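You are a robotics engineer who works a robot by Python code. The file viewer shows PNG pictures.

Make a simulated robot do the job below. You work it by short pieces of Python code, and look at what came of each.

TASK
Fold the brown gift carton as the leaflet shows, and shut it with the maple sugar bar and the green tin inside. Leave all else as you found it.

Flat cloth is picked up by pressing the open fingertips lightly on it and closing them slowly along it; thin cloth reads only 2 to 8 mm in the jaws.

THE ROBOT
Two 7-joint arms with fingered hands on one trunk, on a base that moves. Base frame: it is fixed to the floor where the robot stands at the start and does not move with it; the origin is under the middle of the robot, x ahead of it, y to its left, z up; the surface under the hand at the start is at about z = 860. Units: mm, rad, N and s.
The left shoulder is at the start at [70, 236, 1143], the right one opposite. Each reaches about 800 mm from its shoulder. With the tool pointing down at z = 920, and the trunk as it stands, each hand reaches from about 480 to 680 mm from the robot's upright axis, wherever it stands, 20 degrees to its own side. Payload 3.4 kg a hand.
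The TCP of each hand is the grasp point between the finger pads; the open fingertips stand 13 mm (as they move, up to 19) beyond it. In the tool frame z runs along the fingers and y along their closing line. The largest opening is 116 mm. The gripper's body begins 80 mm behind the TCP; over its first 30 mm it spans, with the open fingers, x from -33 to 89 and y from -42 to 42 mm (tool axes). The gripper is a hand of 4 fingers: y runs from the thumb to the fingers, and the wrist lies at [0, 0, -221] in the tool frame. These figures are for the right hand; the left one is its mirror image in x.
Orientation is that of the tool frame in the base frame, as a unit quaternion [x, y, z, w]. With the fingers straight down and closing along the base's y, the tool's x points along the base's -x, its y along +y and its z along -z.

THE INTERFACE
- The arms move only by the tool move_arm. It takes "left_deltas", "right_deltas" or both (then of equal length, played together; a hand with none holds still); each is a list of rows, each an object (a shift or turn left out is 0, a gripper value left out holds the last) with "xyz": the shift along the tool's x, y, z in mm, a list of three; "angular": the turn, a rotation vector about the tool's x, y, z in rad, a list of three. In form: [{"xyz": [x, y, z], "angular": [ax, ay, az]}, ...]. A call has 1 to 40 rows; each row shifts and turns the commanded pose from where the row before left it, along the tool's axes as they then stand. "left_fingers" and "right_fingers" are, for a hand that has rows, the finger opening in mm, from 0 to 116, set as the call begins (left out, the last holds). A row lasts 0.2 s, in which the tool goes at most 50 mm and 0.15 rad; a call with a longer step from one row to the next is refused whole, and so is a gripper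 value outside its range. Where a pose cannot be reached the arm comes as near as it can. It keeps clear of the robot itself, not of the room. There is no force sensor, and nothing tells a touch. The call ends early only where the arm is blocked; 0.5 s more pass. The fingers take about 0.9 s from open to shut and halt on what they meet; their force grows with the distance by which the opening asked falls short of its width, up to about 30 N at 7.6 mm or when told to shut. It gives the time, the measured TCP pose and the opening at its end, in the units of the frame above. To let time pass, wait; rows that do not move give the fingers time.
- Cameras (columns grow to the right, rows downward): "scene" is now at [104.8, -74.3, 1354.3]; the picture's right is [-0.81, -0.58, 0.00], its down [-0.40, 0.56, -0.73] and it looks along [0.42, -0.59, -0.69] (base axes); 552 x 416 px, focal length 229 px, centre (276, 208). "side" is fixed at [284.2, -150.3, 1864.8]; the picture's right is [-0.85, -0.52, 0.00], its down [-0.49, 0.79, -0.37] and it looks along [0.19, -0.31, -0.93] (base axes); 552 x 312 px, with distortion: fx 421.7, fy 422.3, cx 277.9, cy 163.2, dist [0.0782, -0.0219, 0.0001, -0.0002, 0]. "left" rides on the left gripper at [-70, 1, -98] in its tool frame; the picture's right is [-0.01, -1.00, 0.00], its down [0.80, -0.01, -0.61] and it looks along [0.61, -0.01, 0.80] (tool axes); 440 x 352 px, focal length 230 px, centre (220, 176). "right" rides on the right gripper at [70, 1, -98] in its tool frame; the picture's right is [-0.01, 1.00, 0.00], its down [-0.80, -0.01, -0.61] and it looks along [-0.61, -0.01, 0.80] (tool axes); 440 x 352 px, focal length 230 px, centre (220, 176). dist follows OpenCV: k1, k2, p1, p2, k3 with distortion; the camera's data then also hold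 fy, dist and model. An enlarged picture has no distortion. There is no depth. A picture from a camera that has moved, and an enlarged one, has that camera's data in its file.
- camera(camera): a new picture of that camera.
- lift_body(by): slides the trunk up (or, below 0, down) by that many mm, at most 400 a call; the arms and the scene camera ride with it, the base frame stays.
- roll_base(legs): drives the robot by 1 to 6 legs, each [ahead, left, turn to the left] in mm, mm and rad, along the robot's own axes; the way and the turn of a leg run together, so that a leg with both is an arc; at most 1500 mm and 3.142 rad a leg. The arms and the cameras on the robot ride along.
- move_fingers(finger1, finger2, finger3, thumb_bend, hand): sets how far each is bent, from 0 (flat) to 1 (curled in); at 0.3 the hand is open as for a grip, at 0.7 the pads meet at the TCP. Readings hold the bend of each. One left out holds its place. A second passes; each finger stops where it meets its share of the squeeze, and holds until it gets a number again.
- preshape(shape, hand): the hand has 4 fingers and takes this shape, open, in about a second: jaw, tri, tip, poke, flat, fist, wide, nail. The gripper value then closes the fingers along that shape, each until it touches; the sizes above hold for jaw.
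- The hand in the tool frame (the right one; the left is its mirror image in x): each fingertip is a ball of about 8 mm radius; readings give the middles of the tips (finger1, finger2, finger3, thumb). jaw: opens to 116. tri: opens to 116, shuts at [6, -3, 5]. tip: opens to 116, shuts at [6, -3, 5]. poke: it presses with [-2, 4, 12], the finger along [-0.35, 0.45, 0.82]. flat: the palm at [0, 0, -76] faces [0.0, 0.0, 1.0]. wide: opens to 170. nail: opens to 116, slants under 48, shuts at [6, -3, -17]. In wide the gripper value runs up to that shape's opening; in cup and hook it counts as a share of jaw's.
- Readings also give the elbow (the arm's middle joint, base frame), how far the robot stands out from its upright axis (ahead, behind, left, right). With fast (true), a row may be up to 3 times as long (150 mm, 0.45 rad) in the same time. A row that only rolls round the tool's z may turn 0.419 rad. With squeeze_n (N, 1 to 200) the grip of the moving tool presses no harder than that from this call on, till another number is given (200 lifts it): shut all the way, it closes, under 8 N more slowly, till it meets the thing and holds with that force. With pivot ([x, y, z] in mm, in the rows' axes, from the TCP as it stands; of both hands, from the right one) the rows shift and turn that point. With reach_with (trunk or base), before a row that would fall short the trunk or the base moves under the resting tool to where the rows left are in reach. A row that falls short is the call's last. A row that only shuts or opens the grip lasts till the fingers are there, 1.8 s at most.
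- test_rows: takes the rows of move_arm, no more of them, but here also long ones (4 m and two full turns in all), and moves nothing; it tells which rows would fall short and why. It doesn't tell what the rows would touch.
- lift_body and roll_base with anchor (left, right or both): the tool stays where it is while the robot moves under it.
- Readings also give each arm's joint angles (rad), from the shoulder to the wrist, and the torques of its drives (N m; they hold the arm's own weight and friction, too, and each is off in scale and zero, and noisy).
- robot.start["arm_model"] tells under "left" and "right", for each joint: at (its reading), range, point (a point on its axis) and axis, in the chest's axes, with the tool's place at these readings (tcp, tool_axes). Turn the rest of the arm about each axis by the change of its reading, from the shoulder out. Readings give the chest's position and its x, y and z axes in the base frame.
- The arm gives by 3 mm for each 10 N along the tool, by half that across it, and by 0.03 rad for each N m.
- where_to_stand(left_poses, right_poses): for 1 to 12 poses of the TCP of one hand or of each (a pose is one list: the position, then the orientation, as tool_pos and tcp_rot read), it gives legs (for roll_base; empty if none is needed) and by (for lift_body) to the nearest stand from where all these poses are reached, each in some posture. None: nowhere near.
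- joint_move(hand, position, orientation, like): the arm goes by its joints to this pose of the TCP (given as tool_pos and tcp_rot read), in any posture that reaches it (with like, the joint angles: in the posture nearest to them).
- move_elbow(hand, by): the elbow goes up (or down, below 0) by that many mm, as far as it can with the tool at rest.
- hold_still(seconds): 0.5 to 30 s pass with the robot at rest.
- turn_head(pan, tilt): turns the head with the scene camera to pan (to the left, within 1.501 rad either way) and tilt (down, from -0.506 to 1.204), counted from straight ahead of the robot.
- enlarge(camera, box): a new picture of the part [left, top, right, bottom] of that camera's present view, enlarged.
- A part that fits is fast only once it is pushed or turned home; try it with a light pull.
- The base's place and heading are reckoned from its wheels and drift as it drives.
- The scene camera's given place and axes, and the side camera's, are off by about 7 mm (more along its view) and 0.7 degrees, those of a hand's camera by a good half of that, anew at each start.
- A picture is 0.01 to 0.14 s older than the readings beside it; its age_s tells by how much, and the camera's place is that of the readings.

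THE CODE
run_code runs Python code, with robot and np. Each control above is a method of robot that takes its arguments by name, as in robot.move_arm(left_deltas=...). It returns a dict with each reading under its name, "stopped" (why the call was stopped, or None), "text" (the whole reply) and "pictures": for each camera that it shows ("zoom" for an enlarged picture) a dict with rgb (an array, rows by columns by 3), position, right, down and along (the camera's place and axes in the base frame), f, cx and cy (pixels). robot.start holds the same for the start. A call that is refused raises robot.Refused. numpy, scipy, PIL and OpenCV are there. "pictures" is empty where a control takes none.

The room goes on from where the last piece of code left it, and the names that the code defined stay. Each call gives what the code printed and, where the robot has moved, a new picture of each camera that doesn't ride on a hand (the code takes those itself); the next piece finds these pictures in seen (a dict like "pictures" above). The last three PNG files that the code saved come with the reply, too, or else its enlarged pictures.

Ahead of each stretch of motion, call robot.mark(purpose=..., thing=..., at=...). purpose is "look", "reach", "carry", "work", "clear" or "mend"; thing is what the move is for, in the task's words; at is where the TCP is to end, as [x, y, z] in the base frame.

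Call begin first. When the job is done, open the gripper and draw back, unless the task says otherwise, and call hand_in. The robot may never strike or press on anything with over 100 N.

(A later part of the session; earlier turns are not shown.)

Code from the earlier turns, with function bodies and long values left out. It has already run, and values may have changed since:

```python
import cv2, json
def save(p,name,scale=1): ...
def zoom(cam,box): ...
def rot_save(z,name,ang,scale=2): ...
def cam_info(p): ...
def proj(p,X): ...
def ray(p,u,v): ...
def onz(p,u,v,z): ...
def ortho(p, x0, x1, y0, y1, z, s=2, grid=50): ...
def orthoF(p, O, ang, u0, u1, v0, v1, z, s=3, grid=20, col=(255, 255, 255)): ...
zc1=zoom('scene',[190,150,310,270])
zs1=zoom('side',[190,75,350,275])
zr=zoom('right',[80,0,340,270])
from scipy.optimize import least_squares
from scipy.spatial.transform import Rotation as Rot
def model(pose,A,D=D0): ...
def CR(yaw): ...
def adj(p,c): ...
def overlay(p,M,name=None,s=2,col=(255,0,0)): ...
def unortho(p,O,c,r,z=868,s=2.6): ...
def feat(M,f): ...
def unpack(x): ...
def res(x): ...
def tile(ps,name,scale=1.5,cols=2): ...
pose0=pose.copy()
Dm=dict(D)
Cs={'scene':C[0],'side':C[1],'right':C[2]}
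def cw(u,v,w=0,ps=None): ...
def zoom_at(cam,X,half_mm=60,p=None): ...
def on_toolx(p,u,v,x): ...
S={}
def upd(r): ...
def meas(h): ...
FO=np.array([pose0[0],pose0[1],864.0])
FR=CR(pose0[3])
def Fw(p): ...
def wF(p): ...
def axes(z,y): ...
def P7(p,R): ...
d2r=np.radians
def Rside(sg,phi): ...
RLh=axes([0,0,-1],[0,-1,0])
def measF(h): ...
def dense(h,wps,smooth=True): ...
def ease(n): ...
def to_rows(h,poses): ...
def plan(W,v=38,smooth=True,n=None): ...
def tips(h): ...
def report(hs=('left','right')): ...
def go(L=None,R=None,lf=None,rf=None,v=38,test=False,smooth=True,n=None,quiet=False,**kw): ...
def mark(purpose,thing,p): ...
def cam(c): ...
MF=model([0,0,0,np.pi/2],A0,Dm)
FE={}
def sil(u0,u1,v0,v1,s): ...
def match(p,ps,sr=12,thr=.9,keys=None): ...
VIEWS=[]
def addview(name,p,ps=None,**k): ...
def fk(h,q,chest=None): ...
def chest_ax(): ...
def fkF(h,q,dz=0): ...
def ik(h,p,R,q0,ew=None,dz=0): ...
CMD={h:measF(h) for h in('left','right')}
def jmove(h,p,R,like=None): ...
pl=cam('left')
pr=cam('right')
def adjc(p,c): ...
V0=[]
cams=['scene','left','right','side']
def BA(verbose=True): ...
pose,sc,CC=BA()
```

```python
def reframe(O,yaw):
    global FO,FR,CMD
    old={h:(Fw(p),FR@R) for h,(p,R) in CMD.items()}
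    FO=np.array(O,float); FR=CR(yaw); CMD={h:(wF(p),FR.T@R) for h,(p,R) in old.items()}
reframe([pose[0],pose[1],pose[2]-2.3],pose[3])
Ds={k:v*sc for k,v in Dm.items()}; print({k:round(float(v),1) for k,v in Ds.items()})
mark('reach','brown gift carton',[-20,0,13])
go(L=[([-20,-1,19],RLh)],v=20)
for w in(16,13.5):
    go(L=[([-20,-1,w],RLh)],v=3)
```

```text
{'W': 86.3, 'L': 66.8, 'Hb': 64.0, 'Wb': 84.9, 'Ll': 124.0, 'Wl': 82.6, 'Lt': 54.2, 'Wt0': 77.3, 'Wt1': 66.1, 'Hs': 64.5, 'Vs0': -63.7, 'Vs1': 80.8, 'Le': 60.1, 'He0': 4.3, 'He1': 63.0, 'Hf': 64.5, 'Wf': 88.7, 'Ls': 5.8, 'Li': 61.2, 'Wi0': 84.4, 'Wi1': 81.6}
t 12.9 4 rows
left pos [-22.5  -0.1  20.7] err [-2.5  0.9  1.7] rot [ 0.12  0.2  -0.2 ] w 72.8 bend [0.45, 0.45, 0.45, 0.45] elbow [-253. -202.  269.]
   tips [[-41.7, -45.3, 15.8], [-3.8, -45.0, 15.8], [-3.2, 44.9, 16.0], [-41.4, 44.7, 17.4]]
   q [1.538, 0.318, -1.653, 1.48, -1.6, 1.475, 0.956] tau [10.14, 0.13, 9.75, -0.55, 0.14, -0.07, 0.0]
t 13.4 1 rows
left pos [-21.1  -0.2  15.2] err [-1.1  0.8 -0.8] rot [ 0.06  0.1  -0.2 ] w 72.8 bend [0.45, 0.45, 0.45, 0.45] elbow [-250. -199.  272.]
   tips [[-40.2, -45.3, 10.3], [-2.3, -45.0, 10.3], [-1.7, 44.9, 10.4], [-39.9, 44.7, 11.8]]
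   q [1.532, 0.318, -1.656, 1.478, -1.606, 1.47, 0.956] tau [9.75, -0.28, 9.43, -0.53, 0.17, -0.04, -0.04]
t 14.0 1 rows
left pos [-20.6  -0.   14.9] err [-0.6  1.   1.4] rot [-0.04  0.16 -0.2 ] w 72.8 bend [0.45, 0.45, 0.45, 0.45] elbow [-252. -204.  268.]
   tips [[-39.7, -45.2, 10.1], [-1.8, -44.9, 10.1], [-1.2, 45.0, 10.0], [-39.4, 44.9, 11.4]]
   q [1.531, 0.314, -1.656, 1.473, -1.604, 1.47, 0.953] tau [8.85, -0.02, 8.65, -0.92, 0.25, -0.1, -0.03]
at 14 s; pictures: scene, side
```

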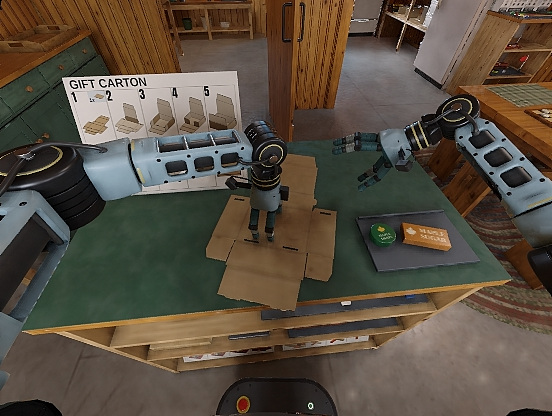

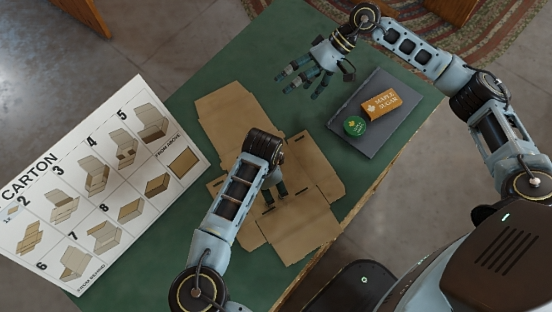

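```python
def camc(p,name): return adjc(p,CC[name])
def crop_at(name,X,half=16,px=520):
    z=zoom_at(name,X,half); q=camc(z,name); uv=proj(q,X); d=(X-q['position'])@q['along']; s=px/(2*half*q['f']/d)
    Mx=np.array([[s,0,px/2-s*(uv[0]-.5)],[0,s,px/2-s*(uv[1]-.5)]])
    im=cv2.warpAffine(z['rgb'],Mx,(px,px),flags=cv2.INTER_CUBIC)
    q=dict(q); q['f']*=s; q['cx']=(q['cx']-uv[0])*s+px/2; q['cy']=(q['cy']-uv[1])*s+px/2; q['rgb']=im
    return q
def draw_axes(q,X,R,L=10):
    im=cv2.convertScaleAbs(q['rgb'],alpha=1.6); o=proj(q,X)
    for k,c in enumerate([(255,0,0),(0,255,0),(80,80,255)]):
        cv2.line(im,tuple(o.astype(int)),tuple(proj(q,X+R[:,k]*L).astype(int)),c,1,cv2.LINE_AA)
    d=(X-q['position']); d/=np.linalg.norm(d); a=np.cross(d,[0,0,1]); a/=np.linalg.norm(a); b=np.cross(d,a)
    cv2.polylines(im,[proj(q,np.array([X+8*(a*np.cos(t)+b*np.sin(t)) for t in np.linspace(0,6.29,40)])).astype(np.int32)],True,(255,255,0),1,cv2.LINE_AA)
    return im
T=tips('right'); Rb=meas('right')[1]; QS=[]; ims=[]
for name,i in(('scene',0),('scene',3),('side',0),('side',3),('right',0),('right',3)):
    q=crop_at(name,Fw(T[i])); QS.append(q); ims.append(draw_axes(q,Fw(T[i]),Rb))
tile(ims,'a.png',1,3)
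```

```text
at 14 s; pictures: a.png
```

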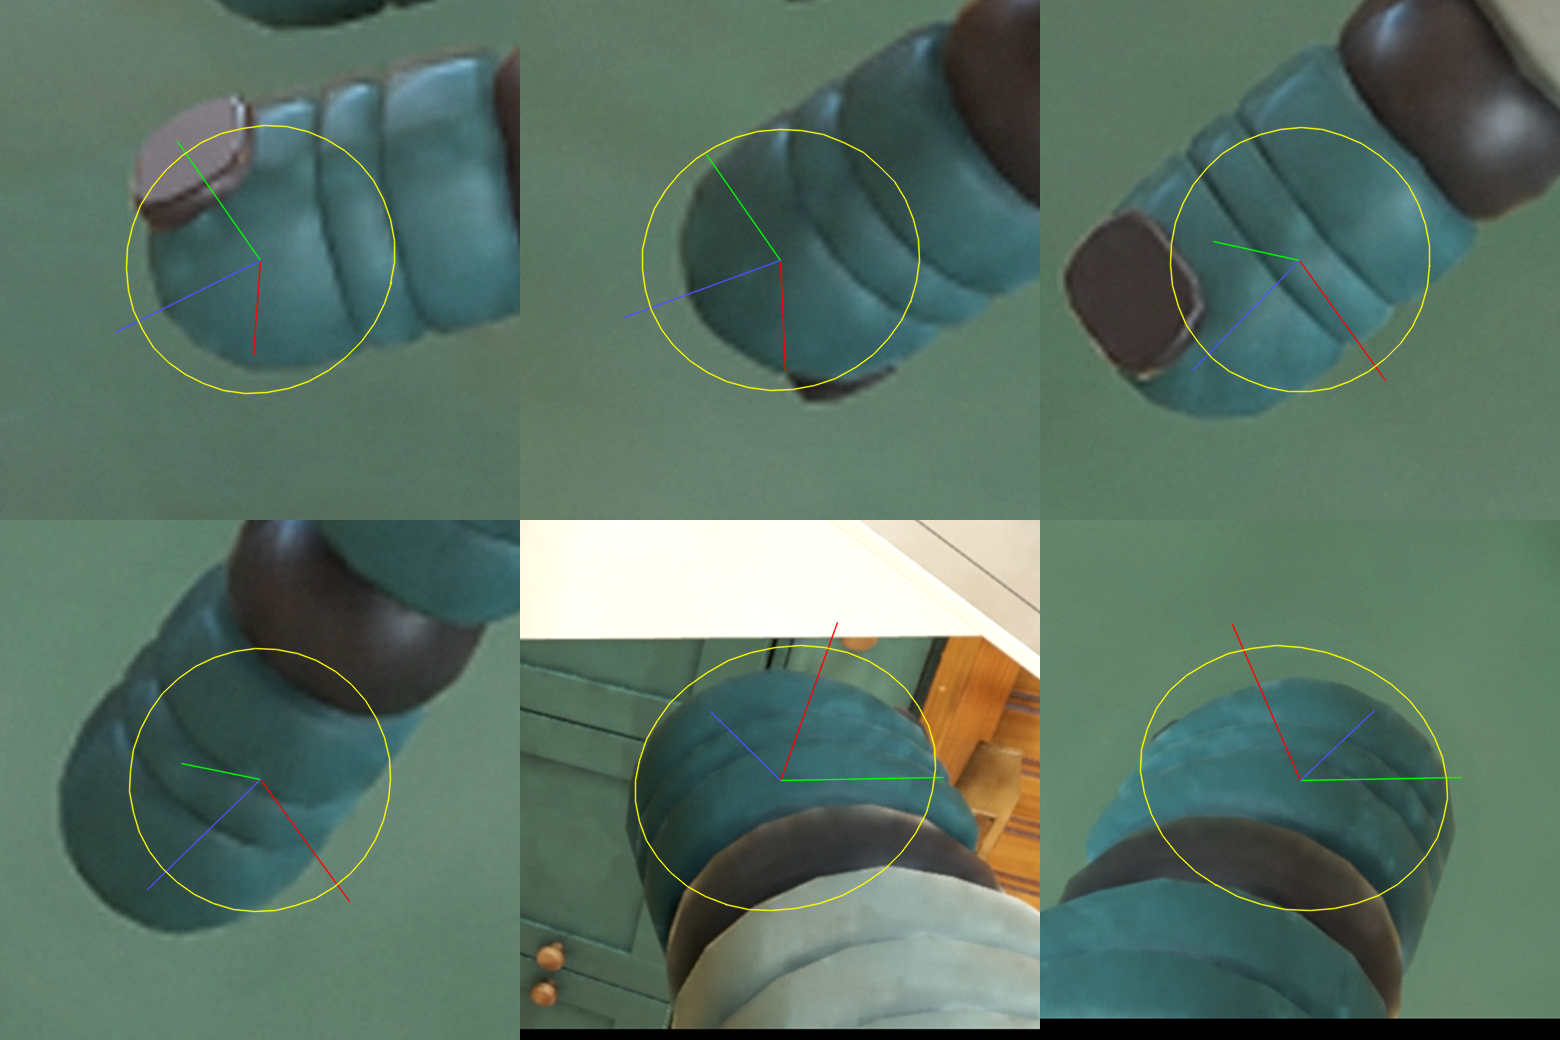

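```python
mark('reach','brown gift carton',[68,150,25])
r=upd(robot.preshape(shape='nail',hand='right')); print(S['right_fingertips'],S['right_width'],S['right_bend'])
go(R=[([75,150,45],Rside(1,10))],test=True)
```

```text
[[19.0, 65.9, 4.7], [-19.6, 65.3, 5.2], [-18.9, -66.1, 4.4], [19.7, -65.6, 4.9]] 115.8 [0.3, 0.3, 0.3, 0.3]
7 rows: every row is in reach
right fingertips at the last pose, as now bent (base frame): [[590.0, -513.0, 912.0], [624.0, -531.0, 912.0], [563.0, -646.0, 889.0], [530.0, -628.0, 889.0]]
at 15 s; pictures: scene, side
```

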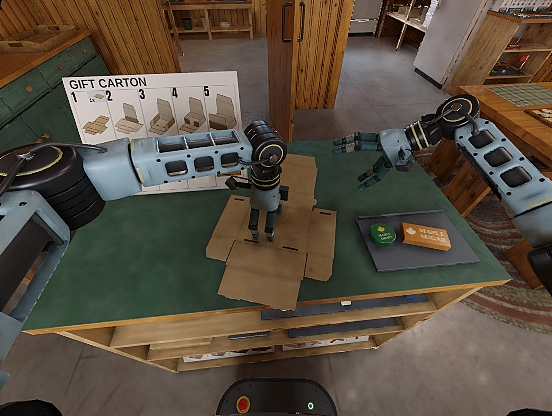

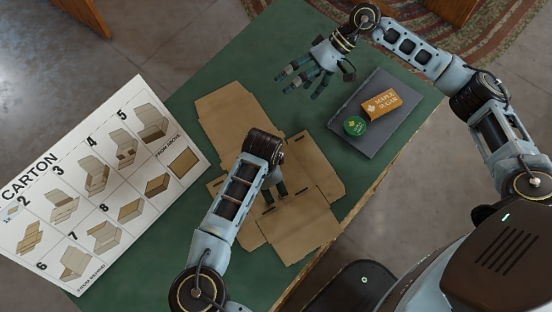

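```python
go(R=[([80,150,48],Rside(1,10))],L=[([-20,-1,11.5],RLh)],rf=40,v=30)
print(S['right_fingertips'])
T=tips('right')
tile([cam('right'),zoom_at('scene',Fw([80,150,90]),75),zoom_at('right',Fw(T[3]),25),zoom_at('scene',Fw(T[3]),25)],'a.png',1.5)
```

```text
t 17.8 7 rows
left pos [-20.7  -0.2  15. ] err [-0.7  0.8  3.5] rot [ 0.04 -0.16 -0.1 ] w 73.2 bend [0.44, 0.45, 0.44, 0.45] elbow [-252. -202.  270.]
   tips [[-39.8, -45.4, 10.0], [-1.9, -45.0, 10.2], [-1.4, 44.9, 10.3], [-39.6, 44.6, 11.5]]
   q [1.529, 0.318, -1.653, 1.475, -1.604, 1.466, 0.953] tau [6.87, -0.18, 4.94, -1.01, 0.2, 0.47, -0.02]
right pos [ 81.3 150.7  47.8] err [ 1.3  0.7 -0.2] rot [-0.04  0.27  0.26] w 39.5 bend [0.6, 0.6, 0.6, 0.48] elbow [317. -86. 242.]
   tips [[58.2, 131.8, 67.7], [57.9, 169.7, 68.1], [109.1, 169.5, 58.2], [109.8, 130.7, 59.6]]
   q [1.377, 0.281, -1.215, 0.922, -1.778, 1.562, 2.367] tau [13.56, 0.68, 4.61, 1.5, 0.1, -0.01, -0.05]
[[18.8, 26.4, -15.4], [-19.1, 26.6, -15.8], [-18.7, -25.6, -15.2], [20.1, -25.9, -16.6]]
at 18 s; pictures: scene, side, a.png
```

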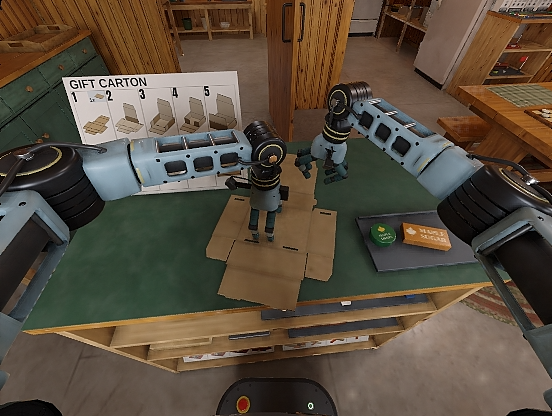

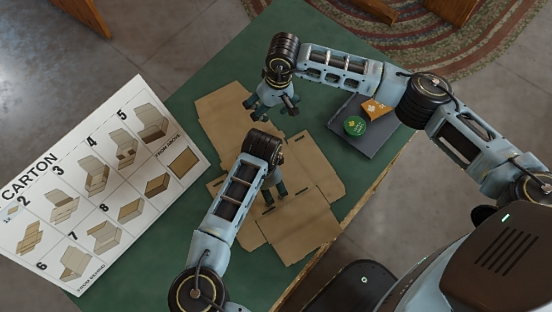

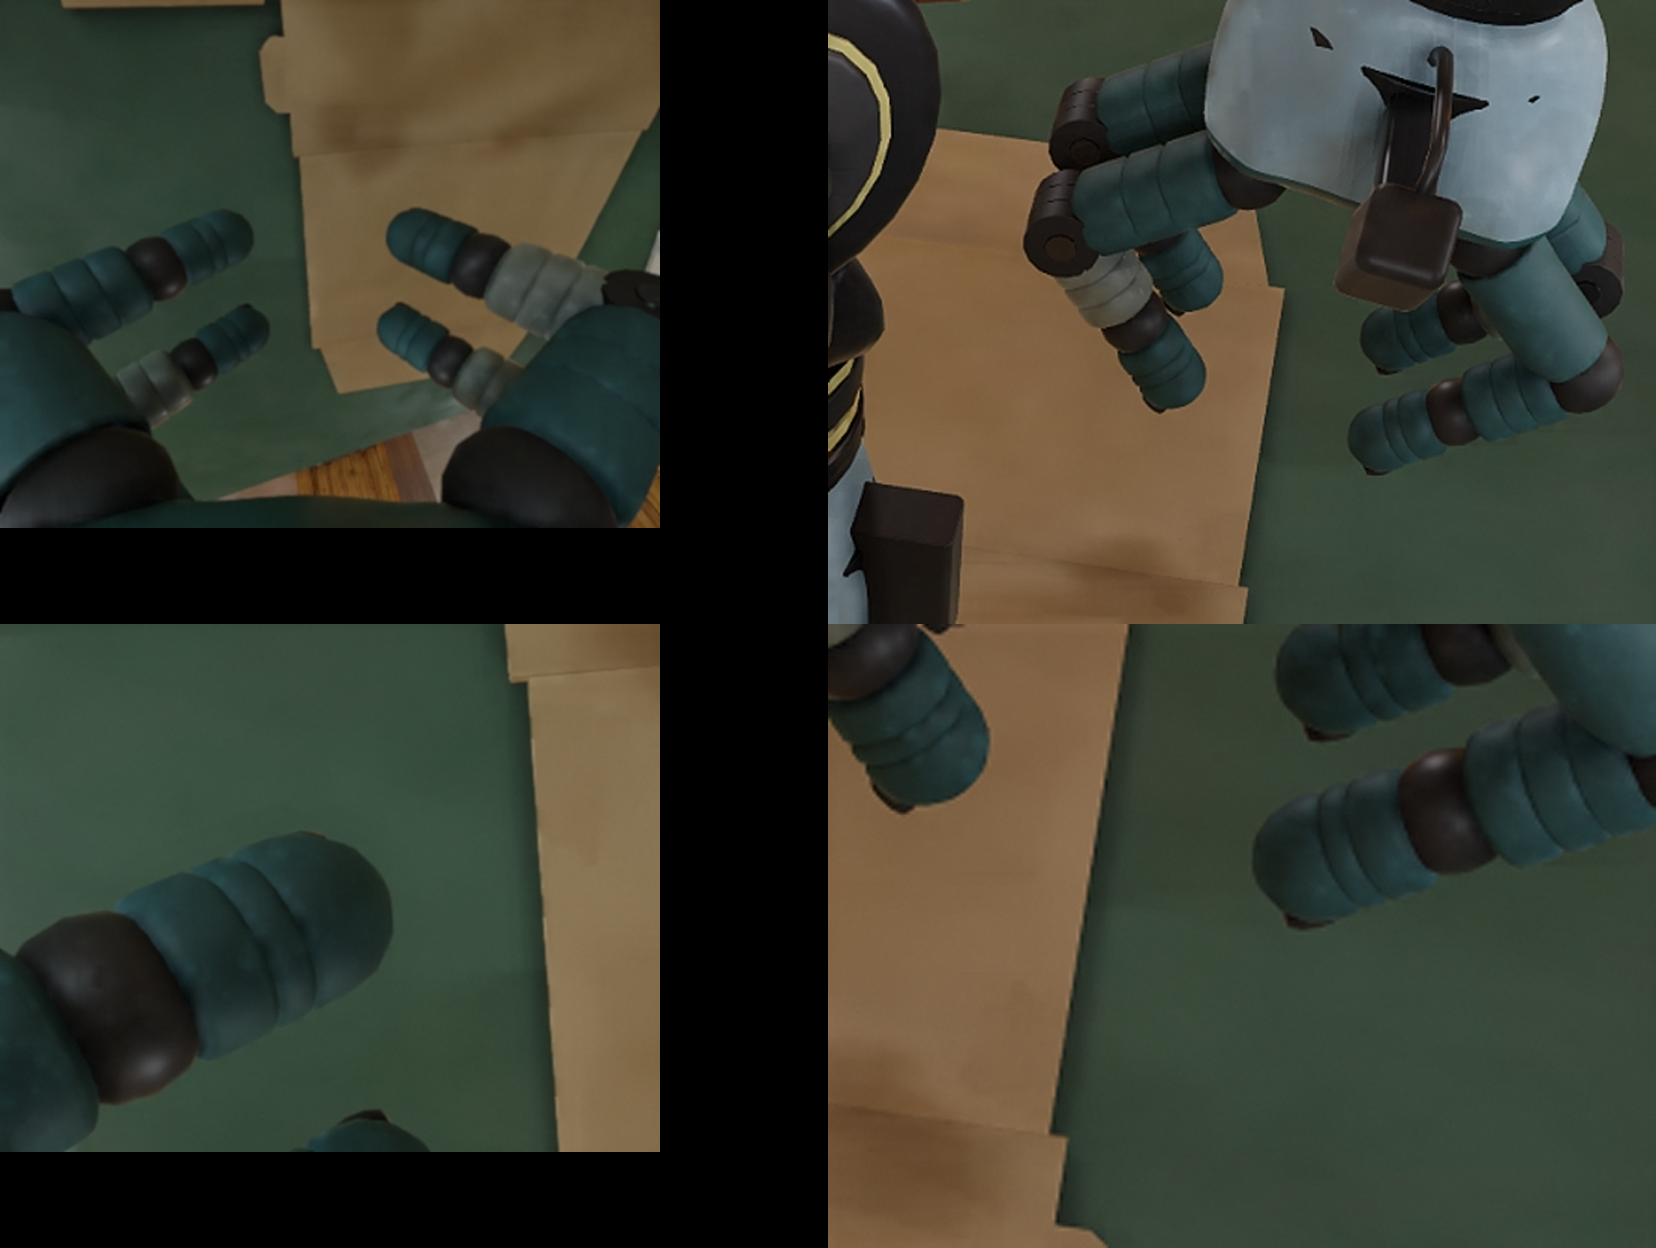

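```python
mark('reach','brown gift carton',[65,157,-2])
go(R=[([65,157,3],Rside(1,10))],v=18)
go(R=[([65,157,-2.5],Rside(1,10))],v=3)
T=tips('right')
tile([zoom_at('right',Fw(T[3]),25),zoom_at('right',Fw(T[2]),20),zoom_at('scene',Fw(T[3]),25),zoom_at('left',Fw(T[3]),30)],'a.png',1.4)
```

```text
t 19.2 4 rows
right pos [ 64.7 158.9   3.6] err [-0.3  1.9  0.6] rot [-0.07  0.38  0.15] w 39.5 bend [0.6, 0.6, 0.6, 0.48] elbow [290. -88. 228.]
   tips [[41.5, 140.0, 23.6], [41.3, 177.9, 23.9], [92.5, 177.7, 13.9], [93.2, 138.9, 15.3]]
   q [1.335, 0.178, -1.243, 0.75, -1.803, 1.468, 2.297] tau [13.96, 0.53, 3.99, 1.93, 0.01, -0.11, -0.01]
t 20.2 2 rows
right pos [ 66.4 157.2  -2.5] err [1.4 0.2 0. ] rot [-0.04  0.27  0.26] w 39.5 bend [0.6, 0.6, 0.6, 0.48] elbow [290. -89. 226.]
   tips [[43.2, 138.3, 17.4], [42.9, 176.2, 17.8], [94.2, 176.0, 7.9], [94.9, 137.2, 9.3]]
   q [1.326, 0.18, -1.246, 0.749, -1.805, 1.459, 2.295] tau [14.22, -0.4, 3.9, 1.49, 0.06, -0.08, -0.06]
at 20 s; pictures: scene, side, a.png
```

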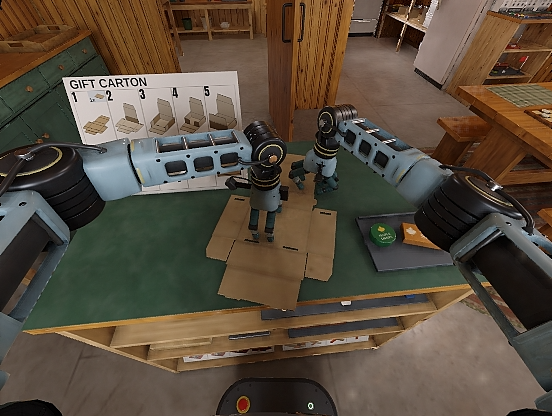

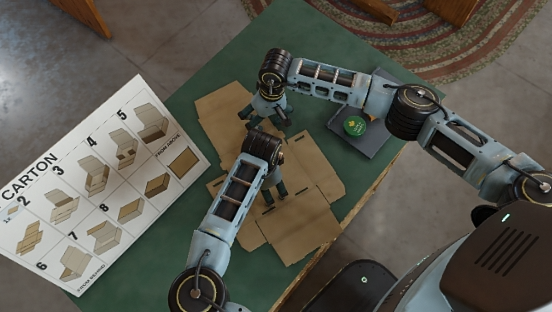

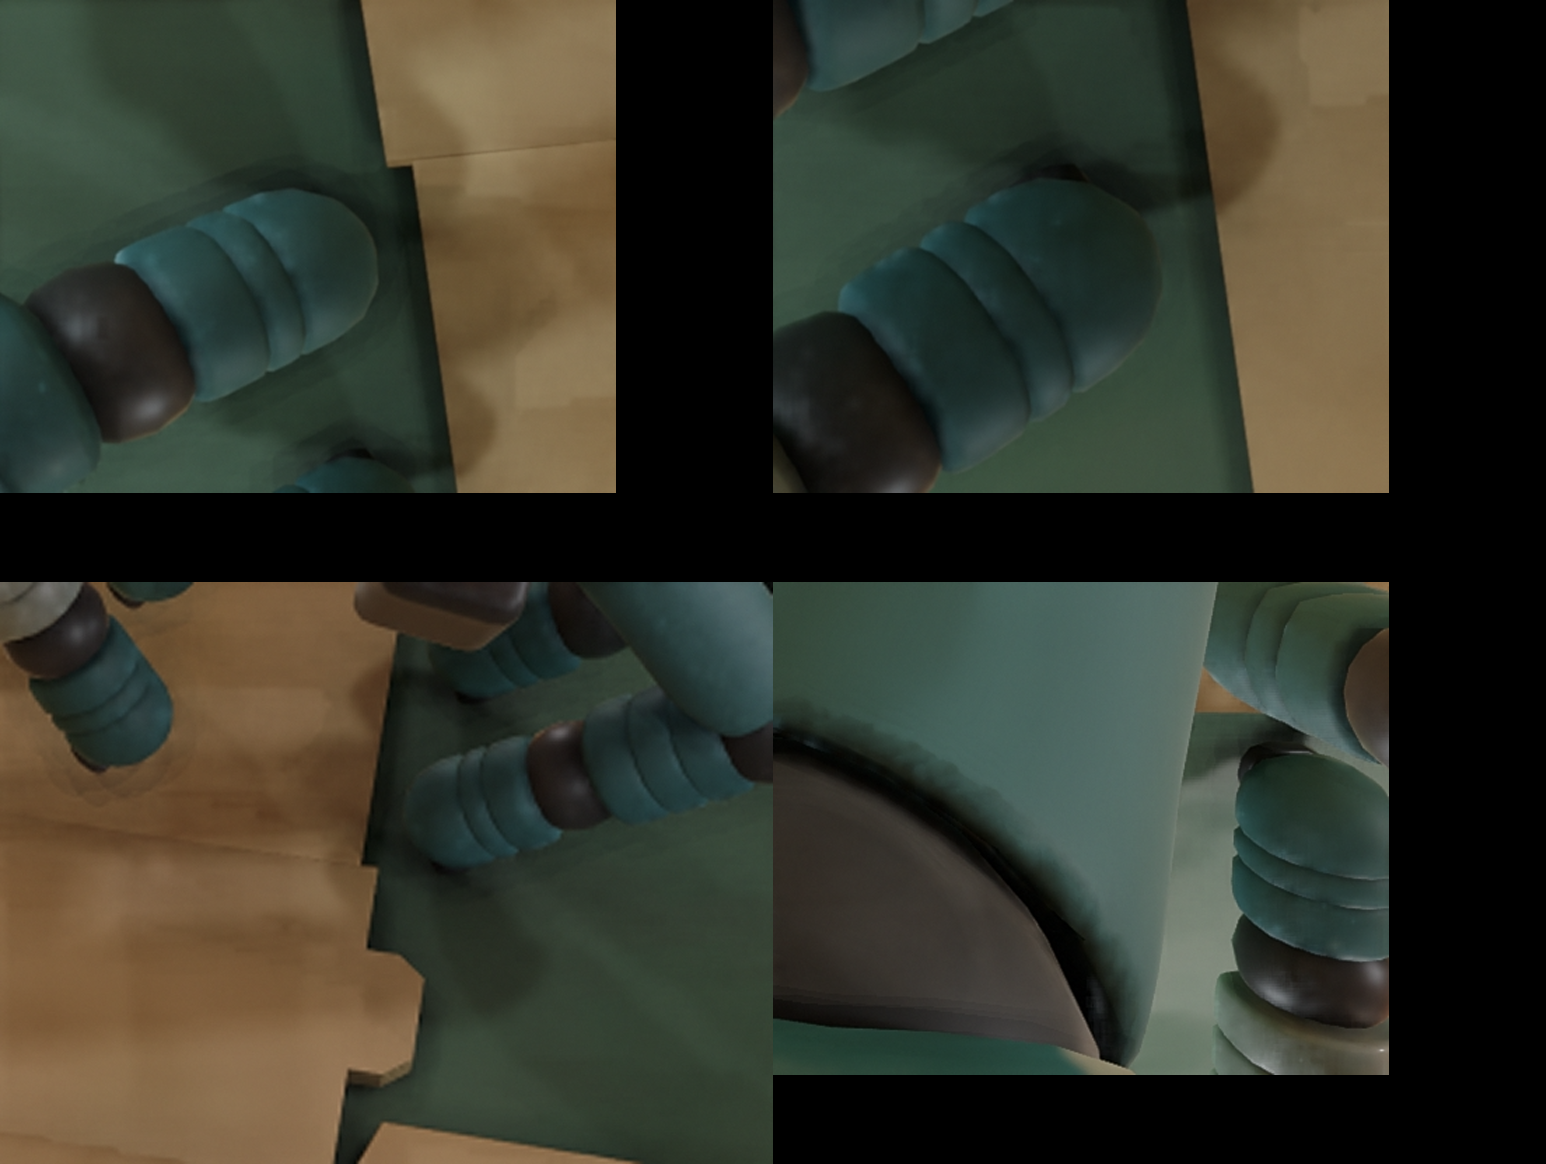

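```python
mark('work','brown gift carton',[54,157,-4])
go(R=[([63,158,-4.8],Rside(1,10)),([57,158,-4.8],Rside(1,10))],v=3.5,smooth=False)
print(S['right_fingertips'])
T=tips('right')
tile([zoom_at('right',Fw(T[3]),25),zoom_at('right',Fw(T[2]),20),zoom_at('scene',Fw(T[3]),25),zoom_at('left',Fw(T[2]),30)],'a.png',1.4)
```

```text
t 21.4 4 rows
right pos [ 57.4 157.1  -3.3] err [ 0.4 -0.9  1.5] rot [-0.14  0.24  0.3 ] w 39.0 bend [0.6, 0.6, 0.6, 0.48] elbow [273. -89. 229.]
   tips [[34.2, 138.2, 16.6], [33.9, 176.1, 17.0], [85.2, 175.9, 7.1], [85.9, 137.1, 8.5]]
   q [1.337, 0.133, -1.25, 0.679, -1.806, 1.452, 2.274] tau [12.75, -0.94, 2.72, 1.16, 0.08, -0.44, -0.07]
[[18.8, 26.4, -15.4], [-19.1, 26.6, -15.8], [-18.7, -25.6, -15.2], [20.1, -25.9, -16.6]]
at 21 s; pictures: scene, side, a.png
```

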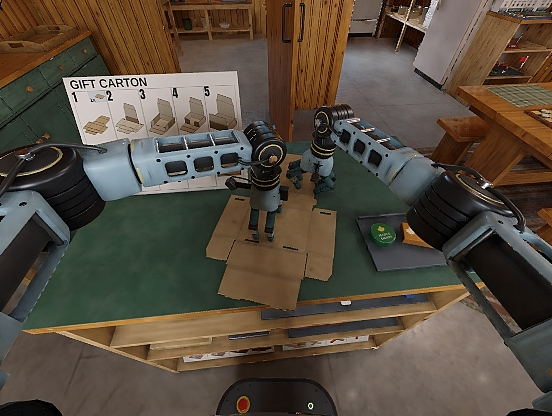

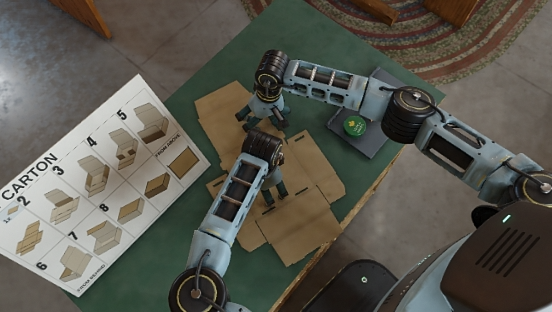

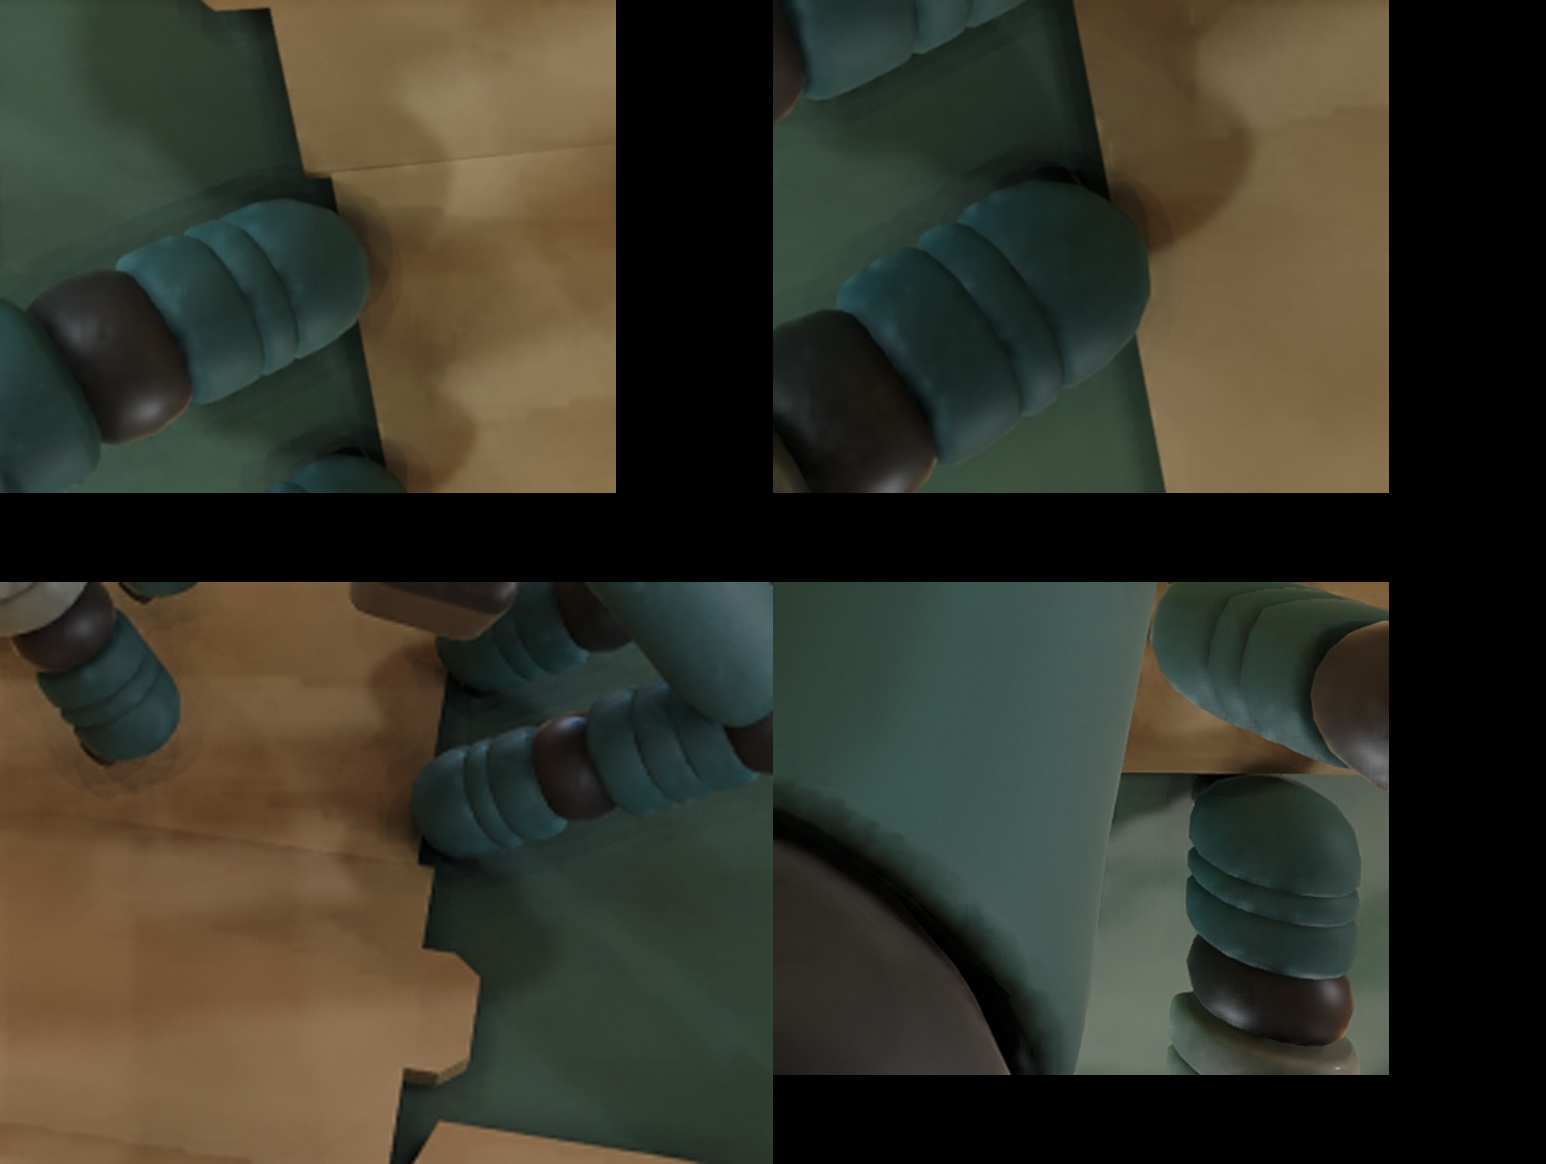

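```python
go(R=[([52.5,158,-4.8],Rside(1,10))],v=2.5)
print(S['right_fingertips'])
T=tips('right')
tile([zoom_at('right',Fw(T[3]),25),zoom_at('right',Fw(T[2]),12),zoom_at('scene',Fw(T[3]),25),zoom_at('left',Fw(T[2]),30)],'a.png',1.4)
```

```text
t 22.3 2 rows
right pos [ 55.3 158.1  -2.2] err [2.8 0.1 2.6] rot [-0.07 -0.1   0.18] w 39.9 bend [0.6, 0.6, 0.6, 0.48] elbow [269. -92. 232.]
   tips [[32.0, 139.3, 17.6], [31.8, 177.2, 17.9], [85.2, 177.1, 8.3], [84.6, 138.8, 9.5]]
   q [1.346, 0.105, -1.251, 0.639, -1.808, 1.452, 2.265] tau [11.15, -2.26, 2.3, 2.51, 0.72, -0.59, -0.01]
[[18.8, 26.4, -15.4], [-19.1, 26.6, -15.8], [-18.9, -27.7, -15.5], [19.4, -26.8, -16.5]]
at 22 s; pictures: scene, side, a.png
```

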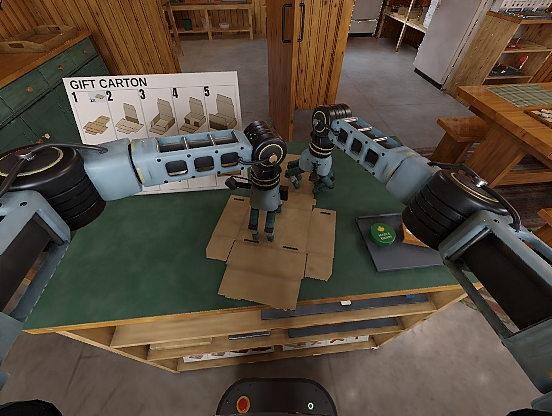

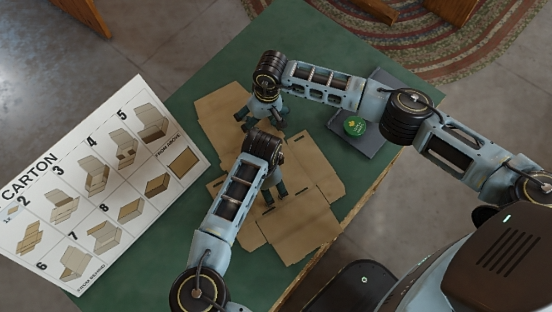

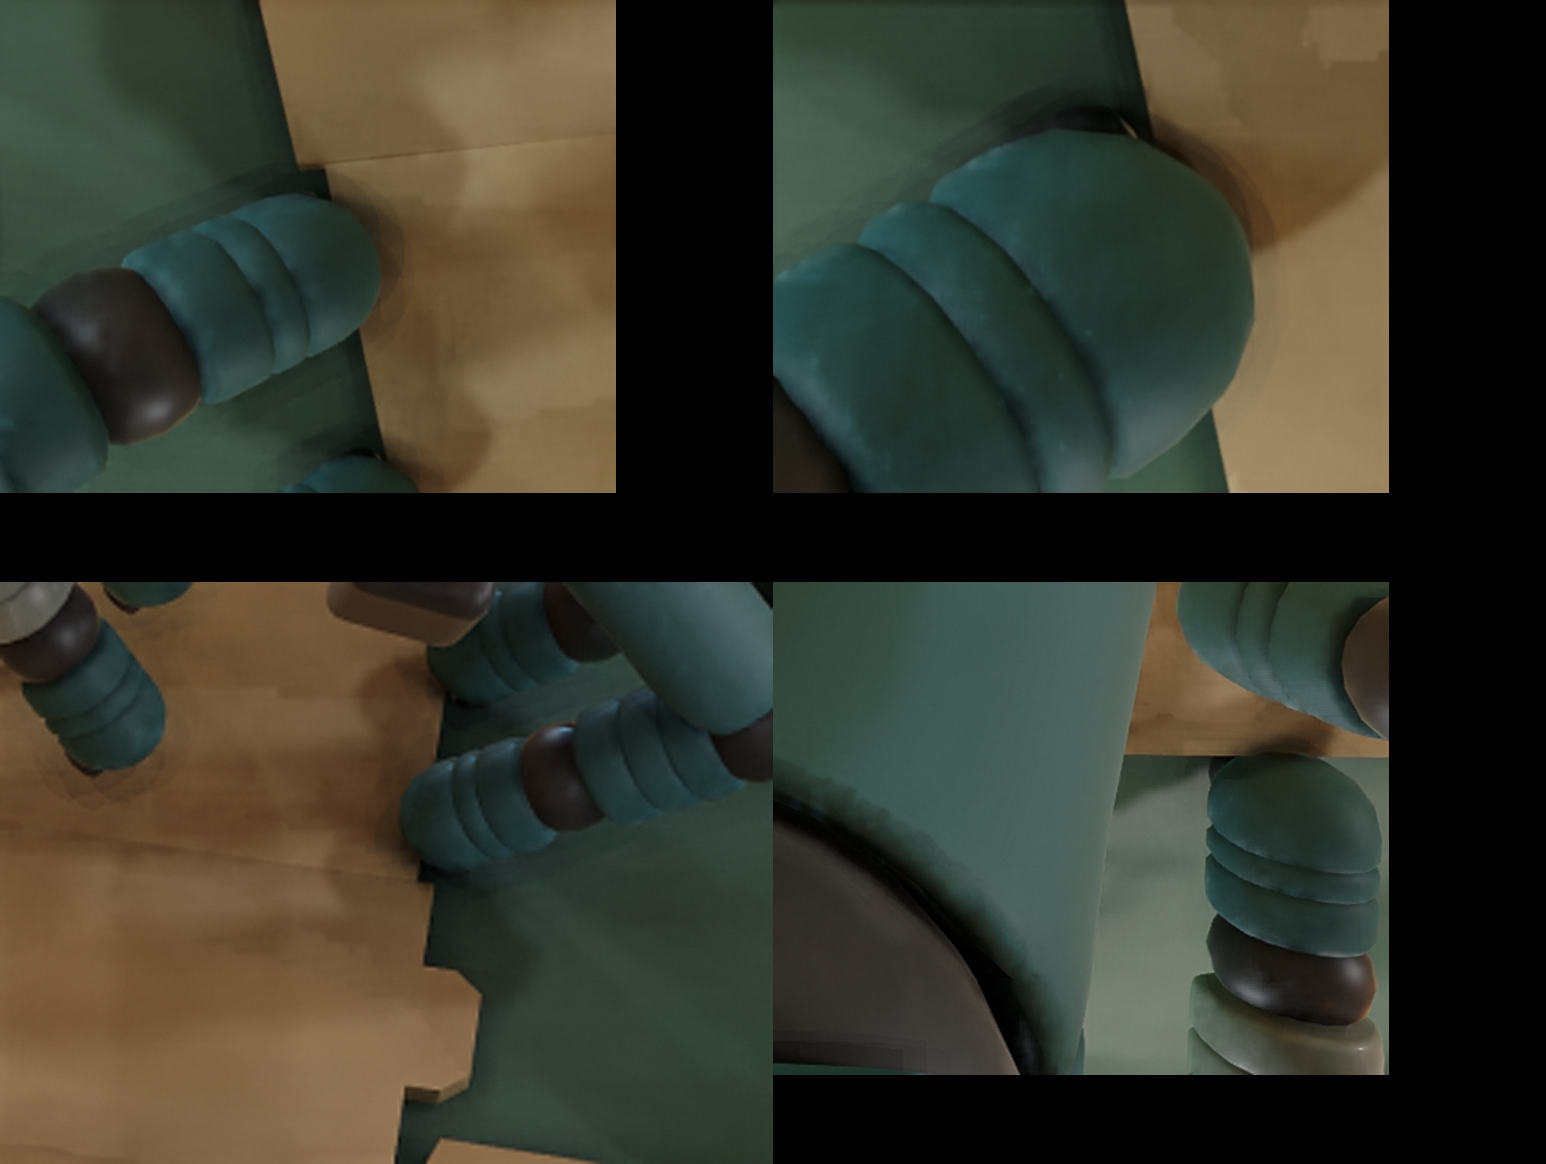

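```python
def rotabout(pose_,pt,axis,deg):
    p,R=pose_; Q=Rot.from_rotvec(np.array(axis,float)*d2r(deg)).as_matrix(); pt=np.array(pt,float)
    return pt+Q@(p-pt),Q@R
HB=[0,66.8,1.2]
base_=(CMD['right'][0]+[0,0,2.5],CMD['right'][1])
wp=[rotabout(base_,HB,[1,0,0],a) for a in(0,4,8,12)]
mark('work','brown gift carton',wp[-1][0])
go(R=wp,v=6)
T=tips('right')
tile([cam('right'),zoom_at('scene',Fw([40,150,20]),110),zoom_at('scene',Fw(T[3]),25),zoom_at('right',Fw(T[2]),20)],'a.png',1.4)
```

```text
t 24.2 7 rows
right pos [ 53.1 155.   17.2] err [ 0.6 -1.7  0.5] rot [-0.07 -0.15  0.01] w 39.5 bend [0.6, 0.6, 0.6, 0.48] elbow [324. -88. 226.]
   tips [[29.8, 132.6, 32.6], [29.6, 169.6, 40.9], [81.2, 171.5, 32.0], [82.4, 133.7, 24.6]]
   q [1.318, 0.309, -1.3, 1.107, -1.943, 1.368, 2.517] tau [13.78, -0.3, 5.34, 1.14, -0.06, -0.12, -0.06]
at 24 s; pictures: scene, side, a.png
```

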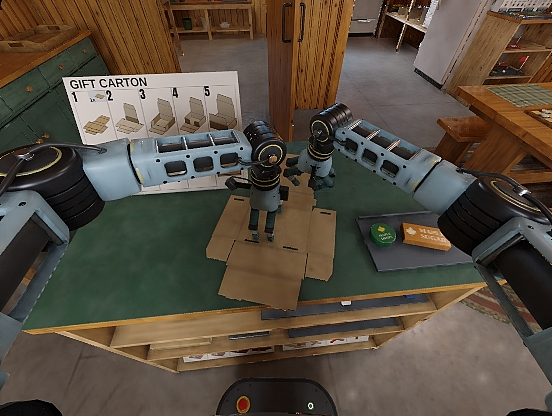

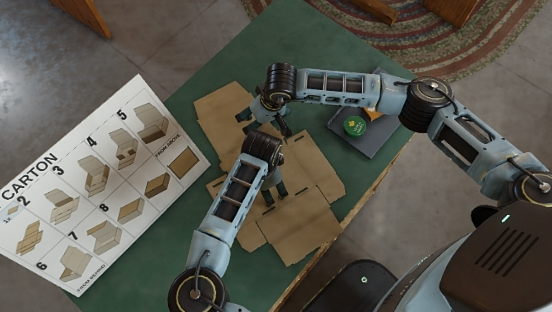

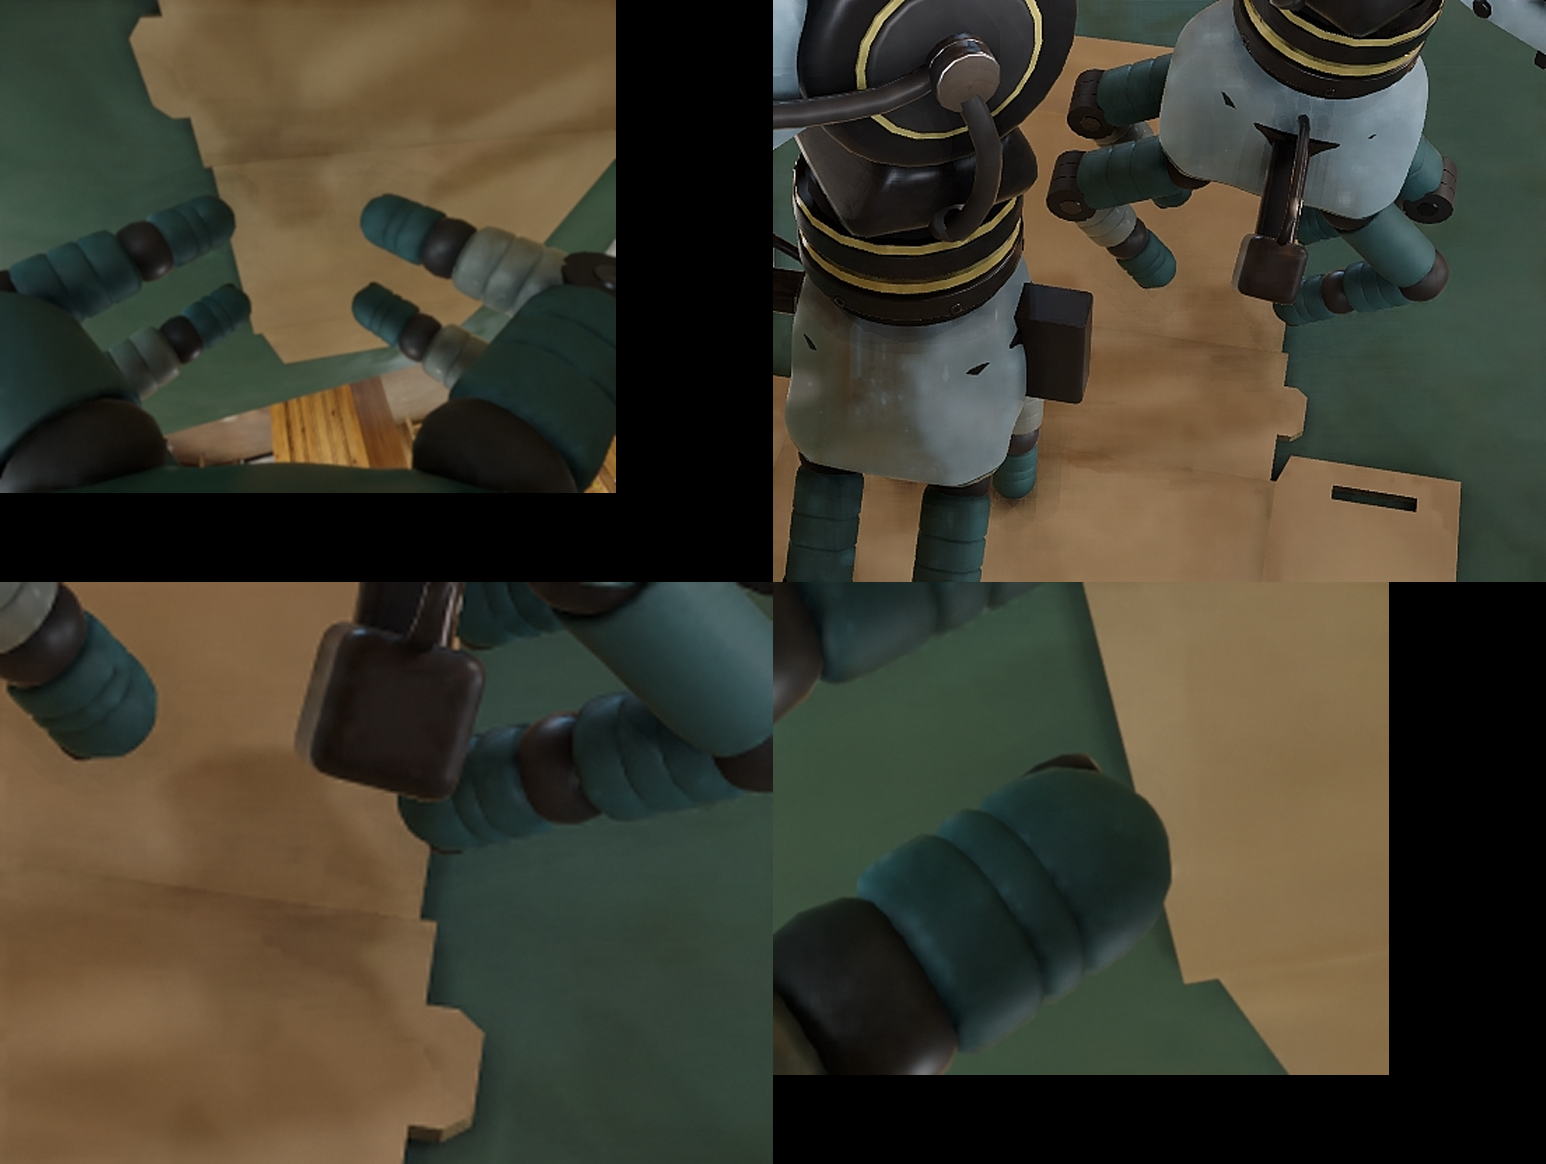

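```python
def tool_plane(q,h,u,v,x):
    P,R=meas(h); o,d=ray(q,u,v); o=R.T@(o-P); d=R.T@d; return o+d*(x-o[0])/d[0]
T=tips('right'); Rb=meas('right')[1]
qa=crop_at('right',Fw(T[2]),34,760); qb=crop_at('right',Fw(T[1]),34,760)
def ortho_tool(q,h,x,y0,y1,z0,z1,s=10):
    P,R=meas(h); ys=y0+(np.arange(int((y1-y0)*s))+.5)/s; zs=z0+(np.arange(int((z1-z0)*s))+.5)/s
    Y,Z=np.meshgrid(ys,zs); X=P+np.stack([np.full_like(Y,x),Y,Z],-1)@R.T
    uv=proj(q,X).astype(np.float32); im=cv2.remap(q['rgb'],uv[...,0]-.5,uv[...,1]-.5,cv2.INTER_CUBIC); im=cv2.convertScaleAbs(im,alpha=1.7)
    for y in range(int(np.ceil(y0/10))*10,int(y1),10): cv2.line(im,(int((y-y0)*s),0),(int((y-y0)*s),im.shape[0]),(200,200,200),1); cv2.putText(im,str(y),(int((y-y0)*s)+2,12),0,.45,(255,255,0),1)
    for z in range(int(np.ceil(z0/10))*10,int(z1),10): cv2.line(im,(0,int((z-z0)*s)),(im.shape[1],int((z-z0)*s)),(200,200,200),1); cv2.putText(im,str(z),(2,int((z-z0)*s)-2),0,.45,(255,255,0),1)
    return im
zr_=camc(zoom('right',[60,120,220,280]),'right'); zs_=camc(zoom_at('scene',Fw(T[3]+[15,0,10]),45),'scene')
tile([ortho_tool(zr_,'right',-19,-80,-5,-60,10),ortho_tool(zs_,'right',19.5,-80,-5,-60,10)],'a.png',1)
def fitflat(views,p0=None,**k):
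    p0=pose if p0 is None else p0
    ms=[(camc(p,n),match(camc(p,n),p0,**k)) for n,p in views]
    def rs(x):
        return np.concatenate([(proj(q,cw(*(FE[f]*sc),[x[0],x[1],p0[2],x[2]]))-uv)*np.linalg.norm(p0[:3]-q['position'])/q['f'] for q,m in ms for f,uv in m.items()])
    s=least_squares(rs,[p0[0],p0[1],p0[3]],loss='cauchy',f_scale=.7,x_scale=[1,1,.005]); ps=np.array([s.x[0],s.x[1],p0[2],s.x[2]])
    print('n',len(s.fun)//2,'med',np.median(abs(s.fun)).round(2),'at',wF(ps[:3]).round(1),'yaw',np.degrees(ps[3]-np.arctan2(FR[1,1],FR[0,1])).round(2)); return ps
ps=fitflat([('scene',zoom('scene',[190,140,360,320])),('left',cam('left')),('right',cam('right'))],sr=10)
```

```text
n 18 med 0.31 at [-0.7  0.1  2.3] yaw 0.43
at 24 s; pictures: a.png
```

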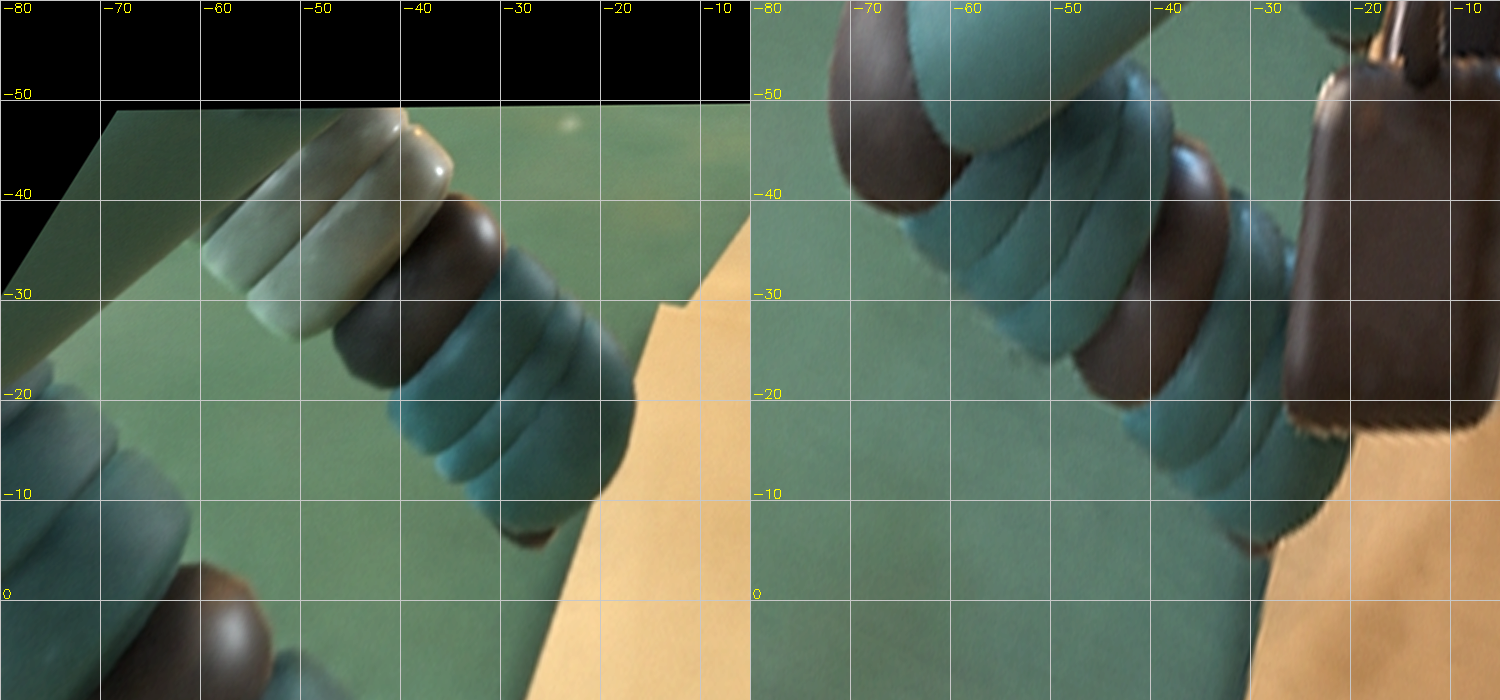

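```python
mark('mend','brown gift carton',[54,159,6])
R32=Rside(1,32)
go(R=[([66,158,18],Rside(1,25)),([63,159,6],R32)],v=14)
go(R=[([54,159,5.8],R32)],v=3.5)
print(S['right_fingertips'])
T=tips('right')
tile([zoom_at('right',Fw(T[3]),20),zoom_at('right',Fw(T[2]),12),zoom_at('scene',Fw(T[3]),25),zoom_at('left',Fw(T[2]),30)],'a.png',1.4)
```

```text
t 26.4 9 rows
right pos [ 63.5 158.5   6.8] err [ 0.5 -0.5  0.8] rot [ 0.05 -0.31  0.  ] w 38.7 bend [0.6, 0.6, 0.6, 0.48] elbow [349. -96. 191.]
   tips [[49.1, 139.7, 33.8], [49.2, 177.6, 34.3], [93.7, 177.6, 6.6], [94.3, 139.4, 6.5]]
   q [1.176, 0.391, -1.075, 0.965, -1.616, 1.279, 2.19] tau [12.04, 0.03, 4.28, 1.76, 0.27, -0.06, -0.11]
t 27.5 4 rows
right pos [ 55.  158.8   8.4] err [ 1.  -0.2  2.6] rot [-0.09 -0.34 -0.08] w 39.4 bend [0.6, 0.6, 0.6, 0.48] elbow [341. -98. 200.]
   tips [[40.6, 140.0, 35.4], [40.7, 177.9, 35.8], [85.2, 177.8, 8.2], [85.8, 139.6, 8.1]]
   q [1.187, 0.363, -1.082, 0.937, -1.621, 1.278, 2.194] tau [12.15, -0.35, 3.14, 1.95, 0.19, -0.25, -0.01]
[[18.8, 26.4, -15.4], [-19.1, 26.6, -15.8], [-19.1, -25.8, -15.7], [19.1, -26.4, -15.9]]
at 28 s; pictures: scene, side, a.png
```

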